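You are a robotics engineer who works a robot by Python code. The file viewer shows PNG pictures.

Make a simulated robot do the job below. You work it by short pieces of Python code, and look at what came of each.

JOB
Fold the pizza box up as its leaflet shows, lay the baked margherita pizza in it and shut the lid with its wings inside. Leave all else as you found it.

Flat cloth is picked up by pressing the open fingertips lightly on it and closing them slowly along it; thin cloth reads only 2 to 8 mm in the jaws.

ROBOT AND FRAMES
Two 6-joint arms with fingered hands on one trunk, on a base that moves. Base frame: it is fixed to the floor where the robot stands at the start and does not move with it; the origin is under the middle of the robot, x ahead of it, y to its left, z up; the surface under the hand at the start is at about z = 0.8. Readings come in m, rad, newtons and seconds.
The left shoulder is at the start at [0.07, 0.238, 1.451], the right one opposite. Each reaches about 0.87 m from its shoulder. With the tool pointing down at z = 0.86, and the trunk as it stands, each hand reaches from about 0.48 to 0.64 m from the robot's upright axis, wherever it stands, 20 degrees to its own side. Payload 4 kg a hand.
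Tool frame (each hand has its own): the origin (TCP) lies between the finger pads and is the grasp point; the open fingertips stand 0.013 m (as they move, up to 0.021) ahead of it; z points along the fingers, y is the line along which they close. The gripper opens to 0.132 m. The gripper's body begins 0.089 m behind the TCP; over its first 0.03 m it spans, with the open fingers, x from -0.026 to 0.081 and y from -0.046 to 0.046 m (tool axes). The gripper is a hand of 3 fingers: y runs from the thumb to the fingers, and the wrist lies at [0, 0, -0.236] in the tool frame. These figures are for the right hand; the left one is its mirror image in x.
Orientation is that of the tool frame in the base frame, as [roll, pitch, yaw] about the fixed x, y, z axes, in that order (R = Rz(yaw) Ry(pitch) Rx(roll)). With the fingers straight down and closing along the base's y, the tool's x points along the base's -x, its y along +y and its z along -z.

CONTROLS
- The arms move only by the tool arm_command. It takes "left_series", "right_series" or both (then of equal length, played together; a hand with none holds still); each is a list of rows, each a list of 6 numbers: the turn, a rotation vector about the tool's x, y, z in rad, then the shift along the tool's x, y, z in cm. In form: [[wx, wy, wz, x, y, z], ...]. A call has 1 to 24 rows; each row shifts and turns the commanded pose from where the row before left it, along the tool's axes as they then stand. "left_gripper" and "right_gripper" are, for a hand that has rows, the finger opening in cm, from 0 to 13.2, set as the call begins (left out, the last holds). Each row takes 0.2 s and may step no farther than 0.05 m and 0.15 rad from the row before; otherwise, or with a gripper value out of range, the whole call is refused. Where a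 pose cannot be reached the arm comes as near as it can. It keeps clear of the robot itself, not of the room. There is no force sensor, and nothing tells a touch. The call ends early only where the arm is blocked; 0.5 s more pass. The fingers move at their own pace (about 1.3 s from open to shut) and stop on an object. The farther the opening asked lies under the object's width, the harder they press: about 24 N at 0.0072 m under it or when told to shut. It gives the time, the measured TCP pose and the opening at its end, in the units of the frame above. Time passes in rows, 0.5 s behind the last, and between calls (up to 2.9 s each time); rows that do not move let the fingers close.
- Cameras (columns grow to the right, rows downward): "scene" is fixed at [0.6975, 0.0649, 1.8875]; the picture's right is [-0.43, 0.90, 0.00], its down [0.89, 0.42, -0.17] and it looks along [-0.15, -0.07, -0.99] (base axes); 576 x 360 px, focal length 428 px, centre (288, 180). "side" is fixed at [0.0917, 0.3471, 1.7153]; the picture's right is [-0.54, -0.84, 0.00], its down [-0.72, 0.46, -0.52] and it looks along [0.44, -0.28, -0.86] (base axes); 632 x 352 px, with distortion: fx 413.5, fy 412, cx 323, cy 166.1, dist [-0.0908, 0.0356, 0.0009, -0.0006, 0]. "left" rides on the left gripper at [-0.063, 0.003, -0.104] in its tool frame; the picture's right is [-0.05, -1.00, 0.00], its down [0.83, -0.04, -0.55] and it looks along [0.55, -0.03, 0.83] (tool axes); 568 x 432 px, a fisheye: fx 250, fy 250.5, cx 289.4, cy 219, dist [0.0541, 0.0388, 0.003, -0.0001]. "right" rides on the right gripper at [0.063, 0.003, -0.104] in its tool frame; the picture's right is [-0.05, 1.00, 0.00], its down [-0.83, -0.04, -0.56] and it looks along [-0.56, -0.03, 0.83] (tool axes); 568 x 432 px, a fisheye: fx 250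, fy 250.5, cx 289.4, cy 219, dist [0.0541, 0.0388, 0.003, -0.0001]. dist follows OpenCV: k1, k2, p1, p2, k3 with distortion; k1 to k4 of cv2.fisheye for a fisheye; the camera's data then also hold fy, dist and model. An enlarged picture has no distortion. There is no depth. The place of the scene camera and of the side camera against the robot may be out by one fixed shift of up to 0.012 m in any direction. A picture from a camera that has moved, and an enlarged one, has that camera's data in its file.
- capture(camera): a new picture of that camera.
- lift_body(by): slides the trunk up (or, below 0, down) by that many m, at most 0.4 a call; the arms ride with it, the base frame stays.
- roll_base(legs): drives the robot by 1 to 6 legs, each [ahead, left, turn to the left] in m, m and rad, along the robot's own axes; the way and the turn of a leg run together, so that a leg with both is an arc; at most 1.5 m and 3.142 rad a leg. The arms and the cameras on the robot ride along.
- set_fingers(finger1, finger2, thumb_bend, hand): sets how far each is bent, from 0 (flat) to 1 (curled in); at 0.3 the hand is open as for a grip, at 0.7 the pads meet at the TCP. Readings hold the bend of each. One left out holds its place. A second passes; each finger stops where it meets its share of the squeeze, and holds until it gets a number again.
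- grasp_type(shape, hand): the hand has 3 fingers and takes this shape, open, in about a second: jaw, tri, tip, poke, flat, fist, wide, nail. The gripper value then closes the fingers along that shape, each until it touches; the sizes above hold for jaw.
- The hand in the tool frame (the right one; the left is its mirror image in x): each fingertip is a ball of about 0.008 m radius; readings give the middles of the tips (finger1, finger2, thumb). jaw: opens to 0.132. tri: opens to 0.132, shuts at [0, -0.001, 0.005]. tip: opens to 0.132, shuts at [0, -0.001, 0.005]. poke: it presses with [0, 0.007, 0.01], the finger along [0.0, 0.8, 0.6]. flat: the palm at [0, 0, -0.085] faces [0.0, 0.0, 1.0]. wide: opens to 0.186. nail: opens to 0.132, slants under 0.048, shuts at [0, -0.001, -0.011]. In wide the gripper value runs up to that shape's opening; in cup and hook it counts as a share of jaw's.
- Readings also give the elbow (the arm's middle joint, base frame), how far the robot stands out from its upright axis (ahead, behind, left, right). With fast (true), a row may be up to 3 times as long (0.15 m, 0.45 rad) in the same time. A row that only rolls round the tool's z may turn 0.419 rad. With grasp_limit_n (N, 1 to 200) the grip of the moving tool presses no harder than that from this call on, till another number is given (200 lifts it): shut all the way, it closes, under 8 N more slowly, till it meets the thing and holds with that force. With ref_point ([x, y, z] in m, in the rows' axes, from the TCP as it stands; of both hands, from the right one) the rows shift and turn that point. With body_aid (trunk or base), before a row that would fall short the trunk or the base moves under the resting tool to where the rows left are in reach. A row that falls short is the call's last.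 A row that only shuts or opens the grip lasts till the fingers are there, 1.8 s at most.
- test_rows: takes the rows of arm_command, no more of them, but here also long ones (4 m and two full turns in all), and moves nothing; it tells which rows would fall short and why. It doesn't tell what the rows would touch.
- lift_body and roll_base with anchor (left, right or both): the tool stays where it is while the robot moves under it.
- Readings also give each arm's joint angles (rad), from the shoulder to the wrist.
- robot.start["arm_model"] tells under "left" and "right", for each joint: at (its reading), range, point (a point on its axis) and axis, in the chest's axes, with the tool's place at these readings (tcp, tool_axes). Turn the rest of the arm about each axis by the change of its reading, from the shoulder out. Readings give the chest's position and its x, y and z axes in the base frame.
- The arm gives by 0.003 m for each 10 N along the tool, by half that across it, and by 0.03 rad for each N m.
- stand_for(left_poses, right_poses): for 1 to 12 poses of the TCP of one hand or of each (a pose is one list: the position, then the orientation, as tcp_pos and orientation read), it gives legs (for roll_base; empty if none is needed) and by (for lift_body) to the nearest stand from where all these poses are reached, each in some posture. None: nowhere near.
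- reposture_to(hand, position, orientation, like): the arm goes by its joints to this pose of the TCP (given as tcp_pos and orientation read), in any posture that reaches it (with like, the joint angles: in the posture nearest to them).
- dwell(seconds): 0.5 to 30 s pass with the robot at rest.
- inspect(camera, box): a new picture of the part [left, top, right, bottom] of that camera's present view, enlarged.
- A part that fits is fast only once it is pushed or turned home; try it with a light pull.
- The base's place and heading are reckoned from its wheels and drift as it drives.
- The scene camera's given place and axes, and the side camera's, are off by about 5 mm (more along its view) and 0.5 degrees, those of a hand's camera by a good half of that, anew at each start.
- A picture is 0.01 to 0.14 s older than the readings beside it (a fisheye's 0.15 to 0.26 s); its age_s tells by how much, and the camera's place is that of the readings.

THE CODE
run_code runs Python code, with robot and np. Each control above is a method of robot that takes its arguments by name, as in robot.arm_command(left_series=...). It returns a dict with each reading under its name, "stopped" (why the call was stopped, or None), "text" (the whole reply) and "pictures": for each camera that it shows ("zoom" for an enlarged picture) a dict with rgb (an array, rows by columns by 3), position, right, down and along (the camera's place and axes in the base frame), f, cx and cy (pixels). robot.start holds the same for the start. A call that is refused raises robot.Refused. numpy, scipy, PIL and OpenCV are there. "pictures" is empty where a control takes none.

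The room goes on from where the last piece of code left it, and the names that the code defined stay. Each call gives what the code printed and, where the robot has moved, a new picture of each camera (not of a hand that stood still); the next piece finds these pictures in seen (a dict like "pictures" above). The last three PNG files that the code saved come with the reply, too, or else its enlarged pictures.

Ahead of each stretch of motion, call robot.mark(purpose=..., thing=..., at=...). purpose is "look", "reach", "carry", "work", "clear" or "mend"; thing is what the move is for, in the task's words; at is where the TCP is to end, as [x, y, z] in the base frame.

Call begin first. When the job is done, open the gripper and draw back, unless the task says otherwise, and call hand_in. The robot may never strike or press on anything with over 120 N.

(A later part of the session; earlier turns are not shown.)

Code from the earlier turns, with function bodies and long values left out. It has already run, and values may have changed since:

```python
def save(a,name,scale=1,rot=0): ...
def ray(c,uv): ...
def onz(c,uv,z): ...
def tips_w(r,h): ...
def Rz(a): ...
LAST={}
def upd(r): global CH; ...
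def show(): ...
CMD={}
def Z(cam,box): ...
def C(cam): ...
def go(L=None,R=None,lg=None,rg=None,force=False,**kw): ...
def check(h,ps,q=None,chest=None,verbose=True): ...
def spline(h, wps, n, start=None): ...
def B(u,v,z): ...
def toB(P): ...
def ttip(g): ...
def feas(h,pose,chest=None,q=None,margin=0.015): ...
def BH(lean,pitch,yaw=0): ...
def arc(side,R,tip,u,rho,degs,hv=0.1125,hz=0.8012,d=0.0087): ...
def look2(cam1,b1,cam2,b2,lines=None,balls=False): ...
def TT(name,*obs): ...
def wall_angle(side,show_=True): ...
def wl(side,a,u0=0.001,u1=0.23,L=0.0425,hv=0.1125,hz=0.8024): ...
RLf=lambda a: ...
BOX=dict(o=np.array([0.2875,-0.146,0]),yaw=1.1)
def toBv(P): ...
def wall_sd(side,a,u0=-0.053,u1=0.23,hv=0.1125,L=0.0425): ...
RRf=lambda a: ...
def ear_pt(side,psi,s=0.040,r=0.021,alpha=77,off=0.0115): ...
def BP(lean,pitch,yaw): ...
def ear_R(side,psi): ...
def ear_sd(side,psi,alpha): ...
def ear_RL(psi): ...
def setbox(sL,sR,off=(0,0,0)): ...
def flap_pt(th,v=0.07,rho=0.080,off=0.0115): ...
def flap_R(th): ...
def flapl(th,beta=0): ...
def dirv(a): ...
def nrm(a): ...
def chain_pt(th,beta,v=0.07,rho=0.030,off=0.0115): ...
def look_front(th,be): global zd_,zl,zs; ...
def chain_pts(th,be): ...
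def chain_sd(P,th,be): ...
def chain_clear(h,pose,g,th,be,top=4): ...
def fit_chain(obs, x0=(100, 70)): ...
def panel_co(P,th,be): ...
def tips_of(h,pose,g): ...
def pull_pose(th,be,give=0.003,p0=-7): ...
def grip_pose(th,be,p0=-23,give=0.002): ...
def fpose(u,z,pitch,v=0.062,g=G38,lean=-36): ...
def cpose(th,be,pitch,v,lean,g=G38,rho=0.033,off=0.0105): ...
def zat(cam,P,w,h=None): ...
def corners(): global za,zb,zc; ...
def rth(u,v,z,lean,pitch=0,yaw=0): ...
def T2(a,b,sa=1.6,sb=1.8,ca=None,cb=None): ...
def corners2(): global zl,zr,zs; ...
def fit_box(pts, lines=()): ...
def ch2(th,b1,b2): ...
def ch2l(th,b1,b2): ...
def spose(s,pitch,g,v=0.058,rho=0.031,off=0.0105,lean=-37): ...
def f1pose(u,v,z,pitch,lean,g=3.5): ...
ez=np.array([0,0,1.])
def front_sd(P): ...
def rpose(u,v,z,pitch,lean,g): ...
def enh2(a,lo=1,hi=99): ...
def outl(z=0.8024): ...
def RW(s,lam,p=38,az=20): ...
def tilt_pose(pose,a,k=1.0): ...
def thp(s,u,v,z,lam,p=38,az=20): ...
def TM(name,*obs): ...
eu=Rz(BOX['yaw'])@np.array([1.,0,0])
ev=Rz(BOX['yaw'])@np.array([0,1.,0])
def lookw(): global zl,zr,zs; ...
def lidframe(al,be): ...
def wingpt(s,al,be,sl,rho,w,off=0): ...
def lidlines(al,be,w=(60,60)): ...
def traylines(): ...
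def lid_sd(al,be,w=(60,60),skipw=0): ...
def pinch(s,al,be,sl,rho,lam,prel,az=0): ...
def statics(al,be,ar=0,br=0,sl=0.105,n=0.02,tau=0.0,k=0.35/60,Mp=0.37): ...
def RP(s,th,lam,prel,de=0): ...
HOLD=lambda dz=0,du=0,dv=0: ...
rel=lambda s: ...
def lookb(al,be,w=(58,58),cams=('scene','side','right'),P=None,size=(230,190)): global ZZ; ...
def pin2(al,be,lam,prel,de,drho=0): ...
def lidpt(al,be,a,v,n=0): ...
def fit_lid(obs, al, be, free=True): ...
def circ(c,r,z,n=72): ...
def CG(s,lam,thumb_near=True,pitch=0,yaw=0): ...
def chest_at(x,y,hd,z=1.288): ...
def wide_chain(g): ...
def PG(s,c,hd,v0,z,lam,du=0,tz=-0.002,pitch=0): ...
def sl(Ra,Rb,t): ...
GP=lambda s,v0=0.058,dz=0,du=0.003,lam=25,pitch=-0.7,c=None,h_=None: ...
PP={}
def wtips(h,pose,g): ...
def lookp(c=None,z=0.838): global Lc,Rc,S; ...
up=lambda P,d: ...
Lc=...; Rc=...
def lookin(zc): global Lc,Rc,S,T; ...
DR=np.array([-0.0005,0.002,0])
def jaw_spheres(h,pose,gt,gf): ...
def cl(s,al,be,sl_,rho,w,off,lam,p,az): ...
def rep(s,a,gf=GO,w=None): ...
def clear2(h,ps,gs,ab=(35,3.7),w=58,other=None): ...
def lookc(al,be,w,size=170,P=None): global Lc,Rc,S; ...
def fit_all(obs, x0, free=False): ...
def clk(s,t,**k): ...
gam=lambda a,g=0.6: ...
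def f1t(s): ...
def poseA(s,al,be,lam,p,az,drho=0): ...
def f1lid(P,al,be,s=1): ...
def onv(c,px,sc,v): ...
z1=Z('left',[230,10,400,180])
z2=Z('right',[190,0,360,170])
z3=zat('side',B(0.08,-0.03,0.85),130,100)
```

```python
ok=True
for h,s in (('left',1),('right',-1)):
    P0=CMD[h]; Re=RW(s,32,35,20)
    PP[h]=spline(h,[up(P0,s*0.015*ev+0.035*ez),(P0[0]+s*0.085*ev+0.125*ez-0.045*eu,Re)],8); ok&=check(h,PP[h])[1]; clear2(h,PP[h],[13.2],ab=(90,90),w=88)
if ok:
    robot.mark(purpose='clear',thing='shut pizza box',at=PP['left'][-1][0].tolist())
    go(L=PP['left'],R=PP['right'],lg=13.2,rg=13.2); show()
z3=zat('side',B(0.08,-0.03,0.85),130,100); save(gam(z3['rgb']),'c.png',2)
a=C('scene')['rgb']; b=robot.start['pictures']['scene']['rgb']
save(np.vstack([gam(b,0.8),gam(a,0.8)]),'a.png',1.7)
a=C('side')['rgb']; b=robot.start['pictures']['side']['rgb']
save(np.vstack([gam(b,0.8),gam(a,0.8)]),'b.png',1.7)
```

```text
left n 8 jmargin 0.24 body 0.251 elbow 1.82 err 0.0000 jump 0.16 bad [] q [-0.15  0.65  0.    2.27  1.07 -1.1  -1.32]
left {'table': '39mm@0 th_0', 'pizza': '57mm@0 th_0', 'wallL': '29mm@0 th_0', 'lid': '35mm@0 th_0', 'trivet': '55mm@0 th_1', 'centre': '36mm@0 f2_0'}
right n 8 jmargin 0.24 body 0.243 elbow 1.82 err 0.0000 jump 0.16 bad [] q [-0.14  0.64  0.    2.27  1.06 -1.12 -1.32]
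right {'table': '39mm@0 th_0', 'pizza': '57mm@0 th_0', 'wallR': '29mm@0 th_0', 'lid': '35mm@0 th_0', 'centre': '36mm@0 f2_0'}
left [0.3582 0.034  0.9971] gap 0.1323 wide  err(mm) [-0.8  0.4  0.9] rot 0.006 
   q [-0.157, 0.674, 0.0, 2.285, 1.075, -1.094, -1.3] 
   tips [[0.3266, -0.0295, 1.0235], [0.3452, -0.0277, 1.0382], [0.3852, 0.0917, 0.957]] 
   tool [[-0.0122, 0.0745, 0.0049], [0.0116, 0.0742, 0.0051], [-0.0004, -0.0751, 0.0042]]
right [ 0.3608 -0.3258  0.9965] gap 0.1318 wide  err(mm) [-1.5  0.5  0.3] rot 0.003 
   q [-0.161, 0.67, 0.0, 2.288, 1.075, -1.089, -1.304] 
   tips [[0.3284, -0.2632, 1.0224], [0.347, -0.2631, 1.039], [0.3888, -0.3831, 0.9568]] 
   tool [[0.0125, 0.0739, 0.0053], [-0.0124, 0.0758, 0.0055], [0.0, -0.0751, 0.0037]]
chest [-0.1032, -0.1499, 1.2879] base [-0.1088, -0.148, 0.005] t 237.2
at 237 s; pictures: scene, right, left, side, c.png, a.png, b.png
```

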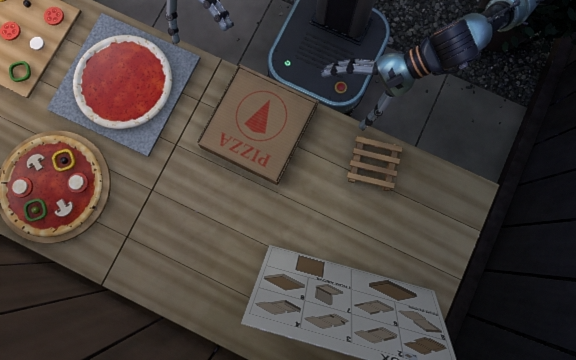

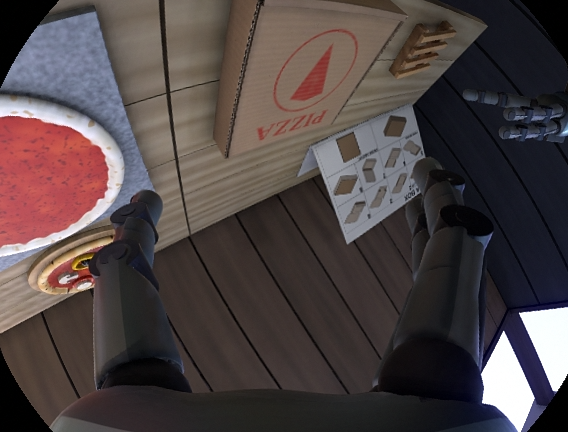

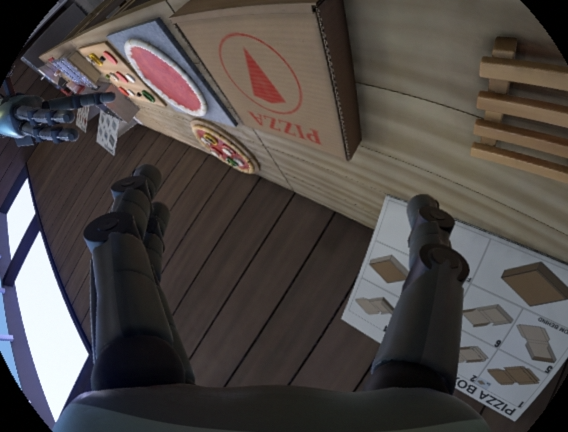

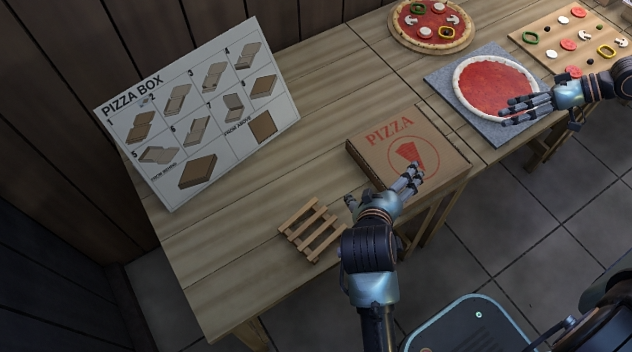

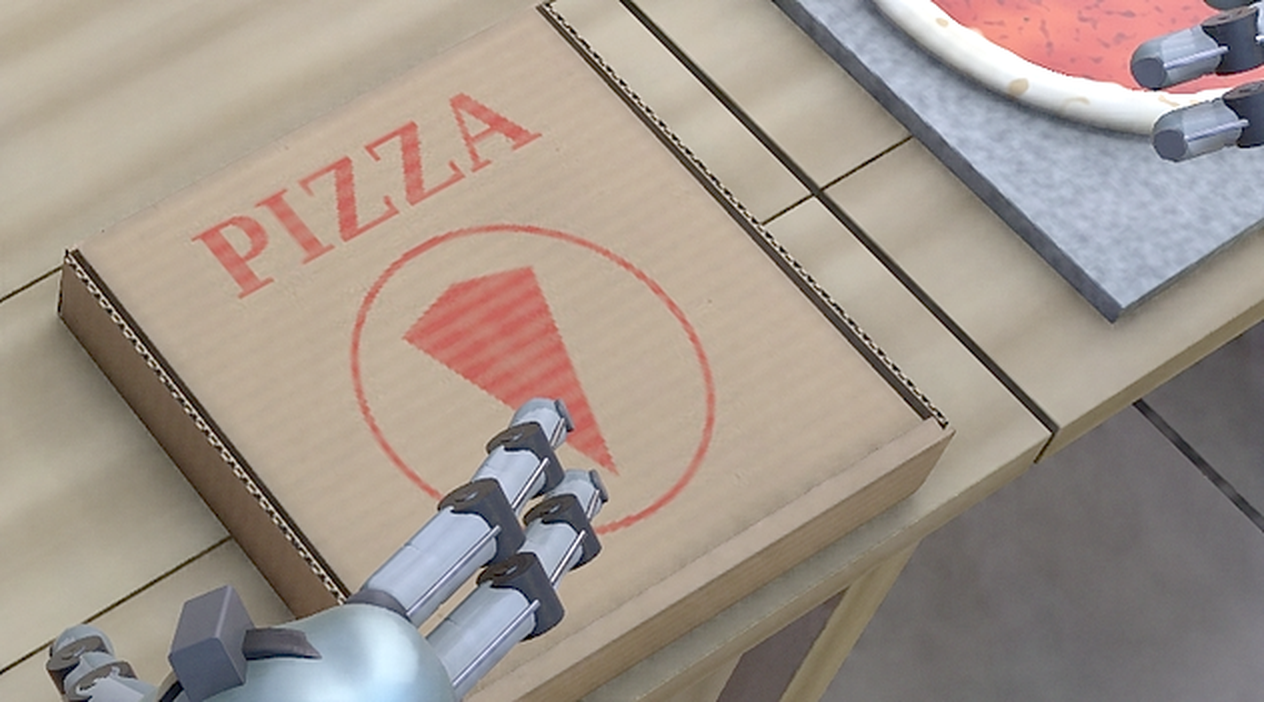

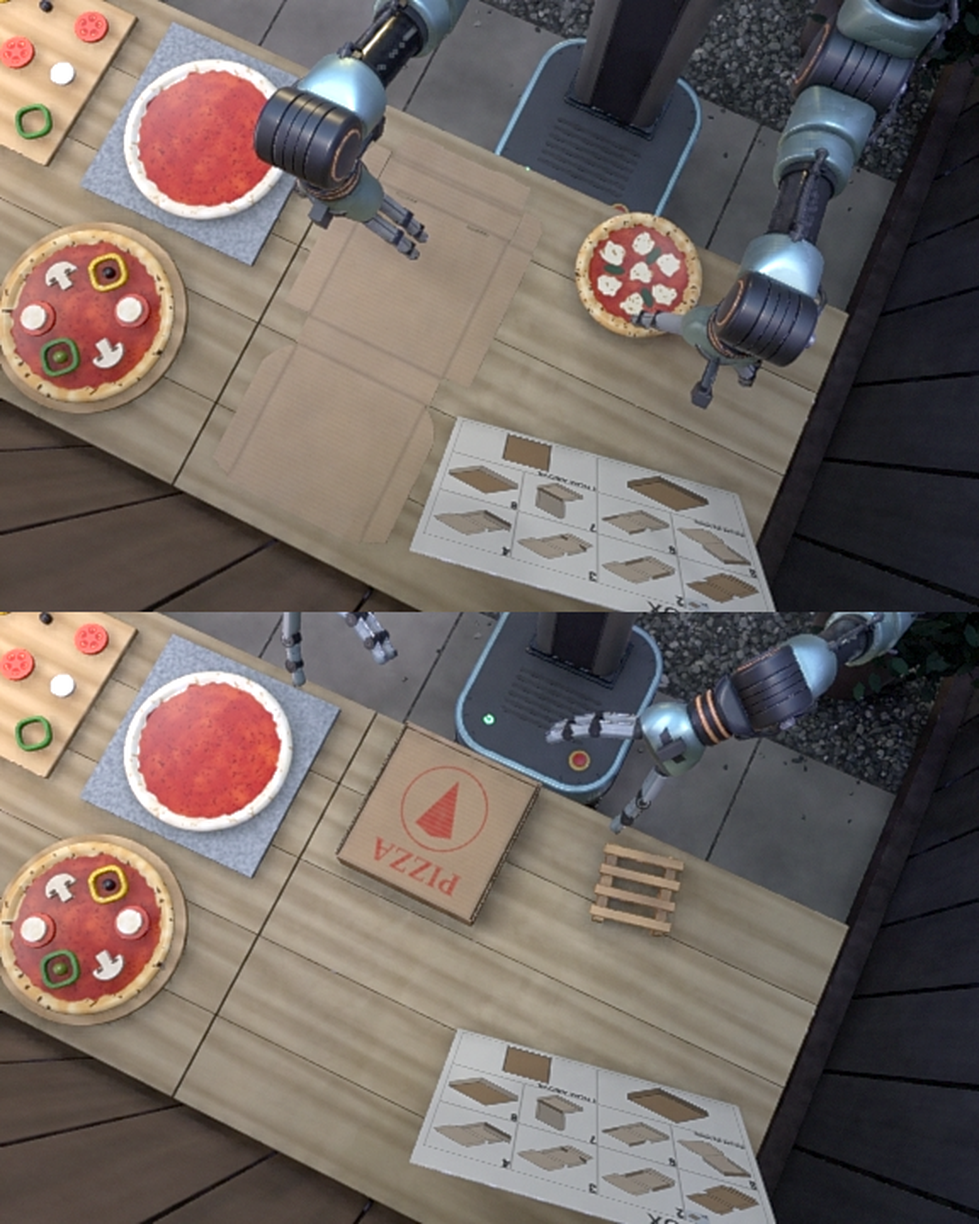

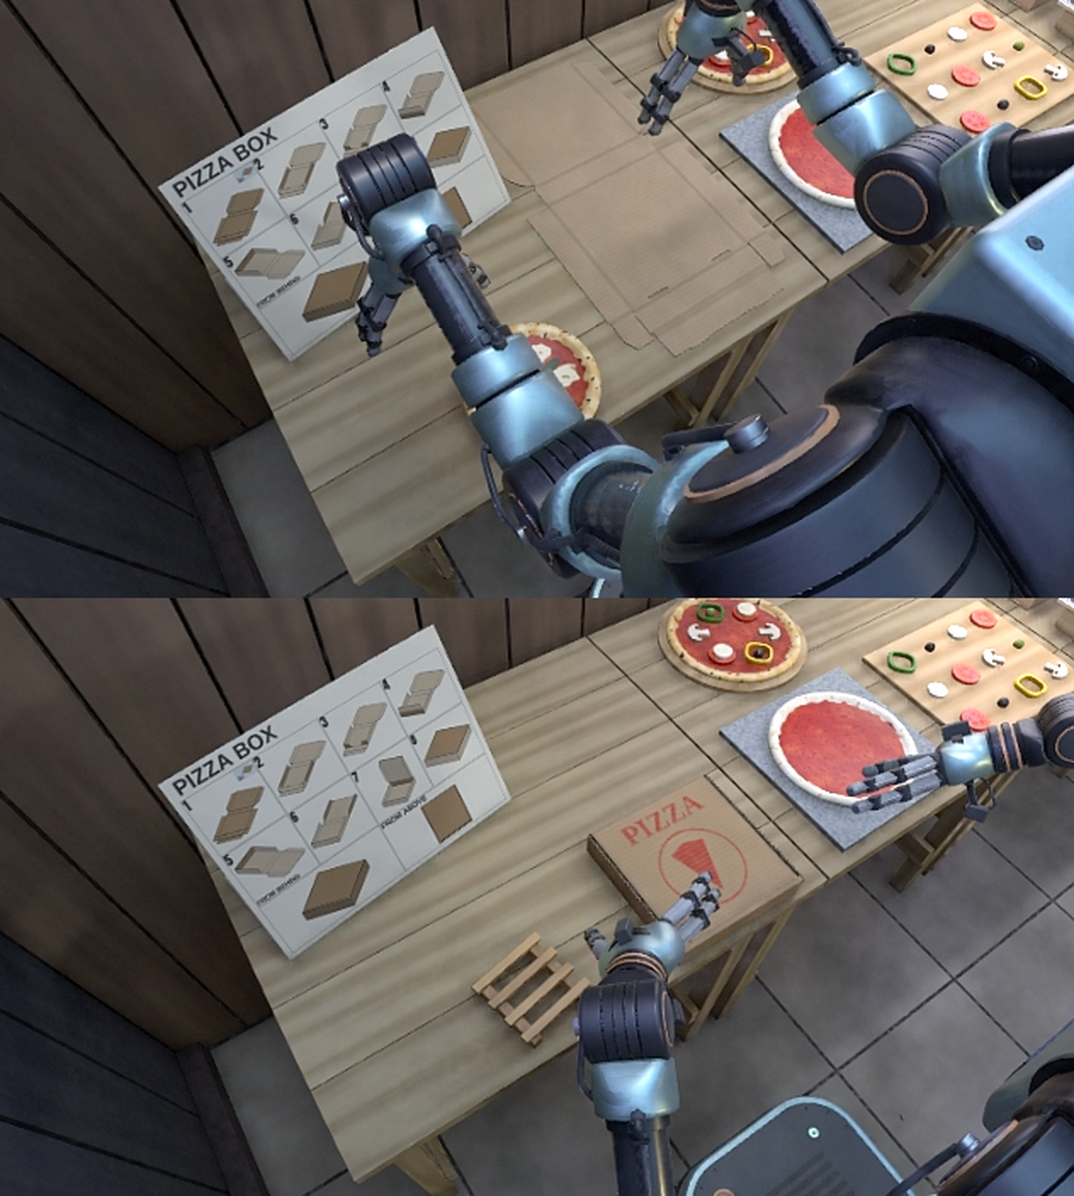

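```python
import cv2
upd(robot.dwell(seconds=4))
z4=zat('side',B(0.08,-0.03,0.85),130,100)
g=lambda a:cv2.cvtColor(a,cv2.COLOR_RGB2GRAY).astype(np.float32)
for nm,sl_ in (('lid front right',np.s_[150:260,310:480]),('lid print',np.s_[40:190,90:290])):
    print(nm,cv2.phaseCorrelate(g(z3['rgb'])[sl_],g(z4['rgb'])[sl_]))
S=zat('scene',B(0.115,0,0.83),150,130); save(gam(S['rgb'],0.8),'a.png',2.2); save(gam(z4['rgb']),'b.png',2)
print('front bottom corner',onz(z4,np.array((917,490))/2,0.8).round(4))
```

```text
lid front right ((0.007286949519638597, 0.01773654321603857), 0.9948626498822812)
lid print ((0.008471552228968449, 0.00033091445567379196), 0.9563332223256429)
front bottom corner [ 0.3387 -0.26    0.8   ]
at 241 s; pictures: scene, side, a.png, b.png
```

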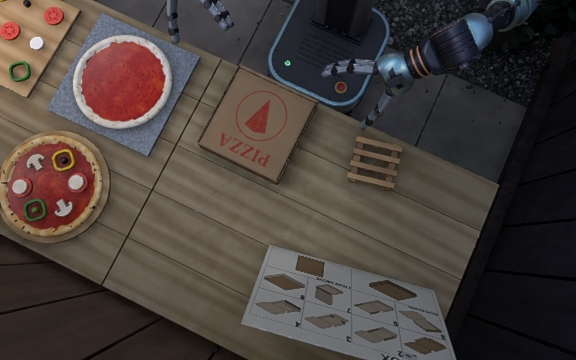

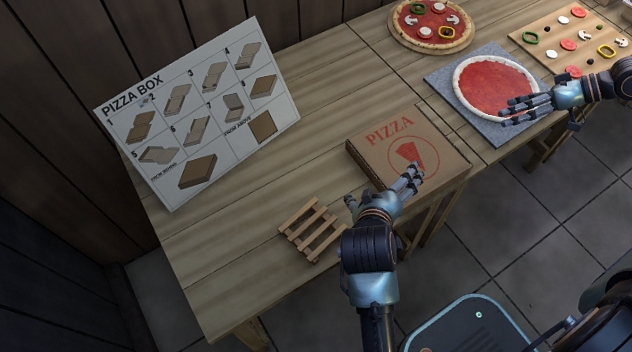

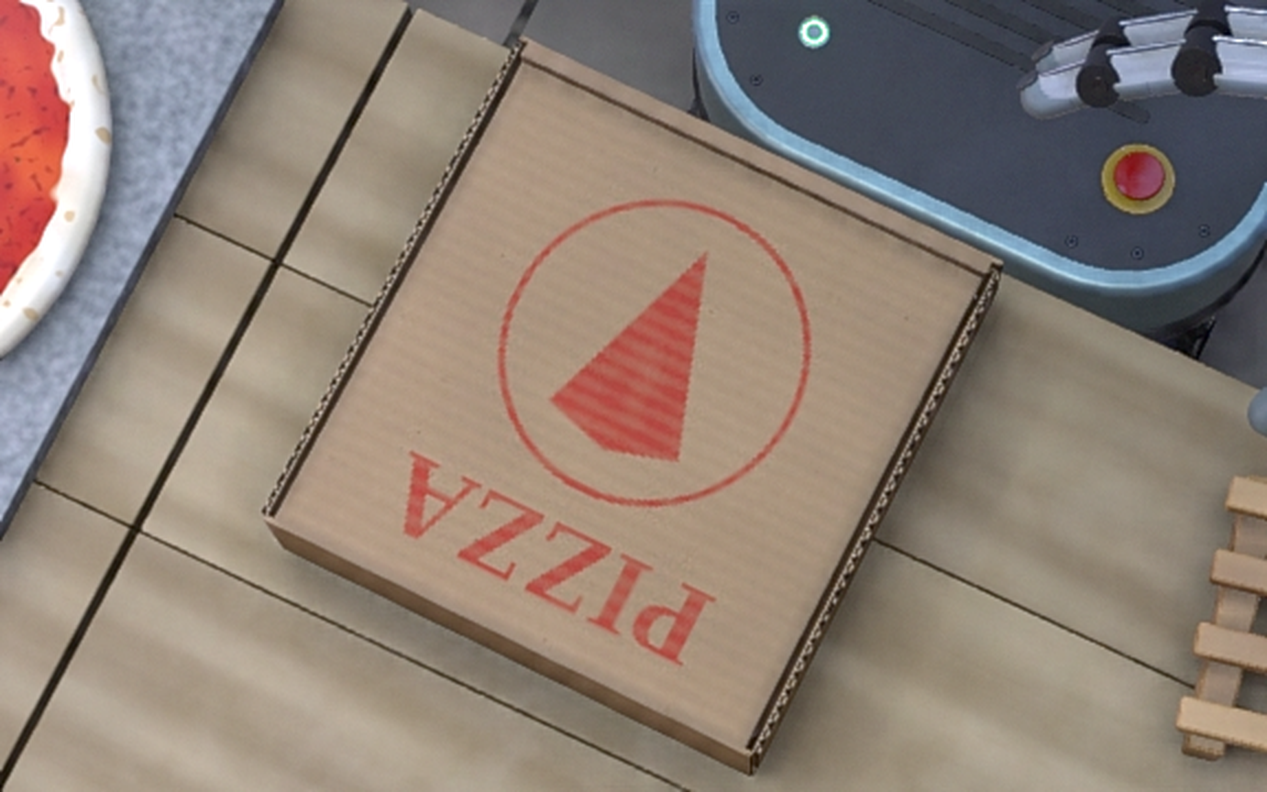

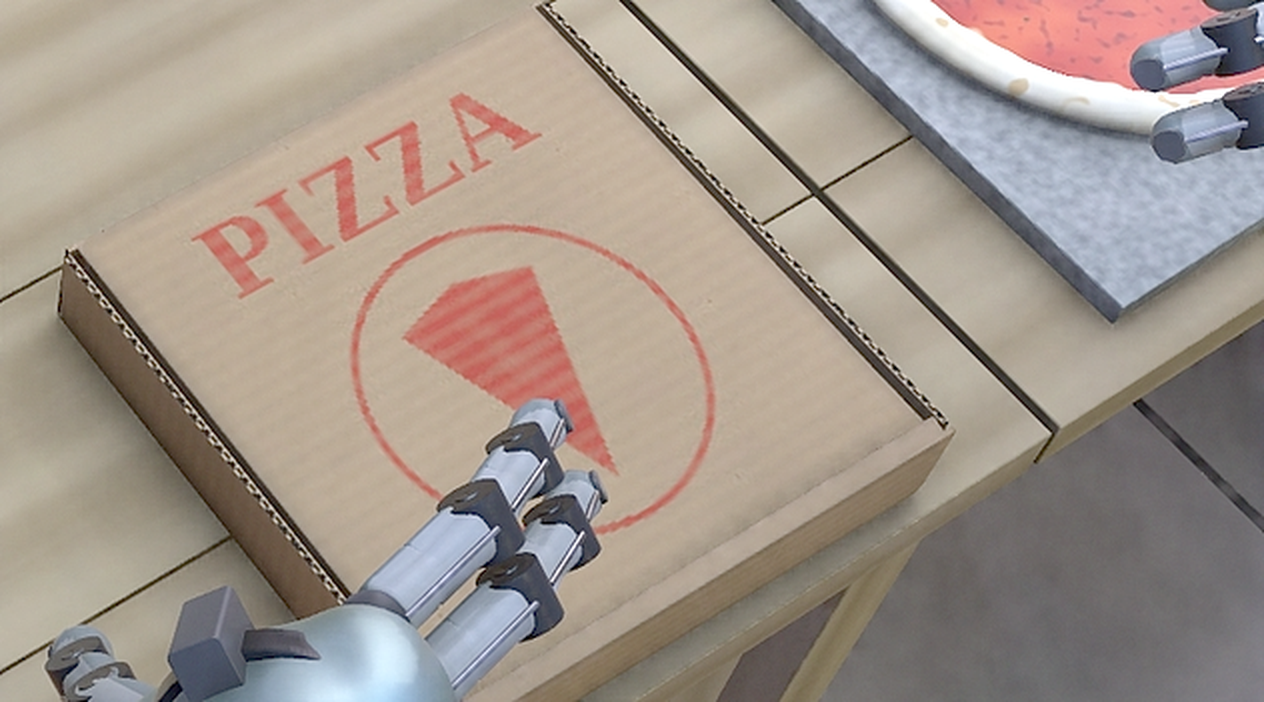

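Request:
hand_in()

```text
Handed in.
```

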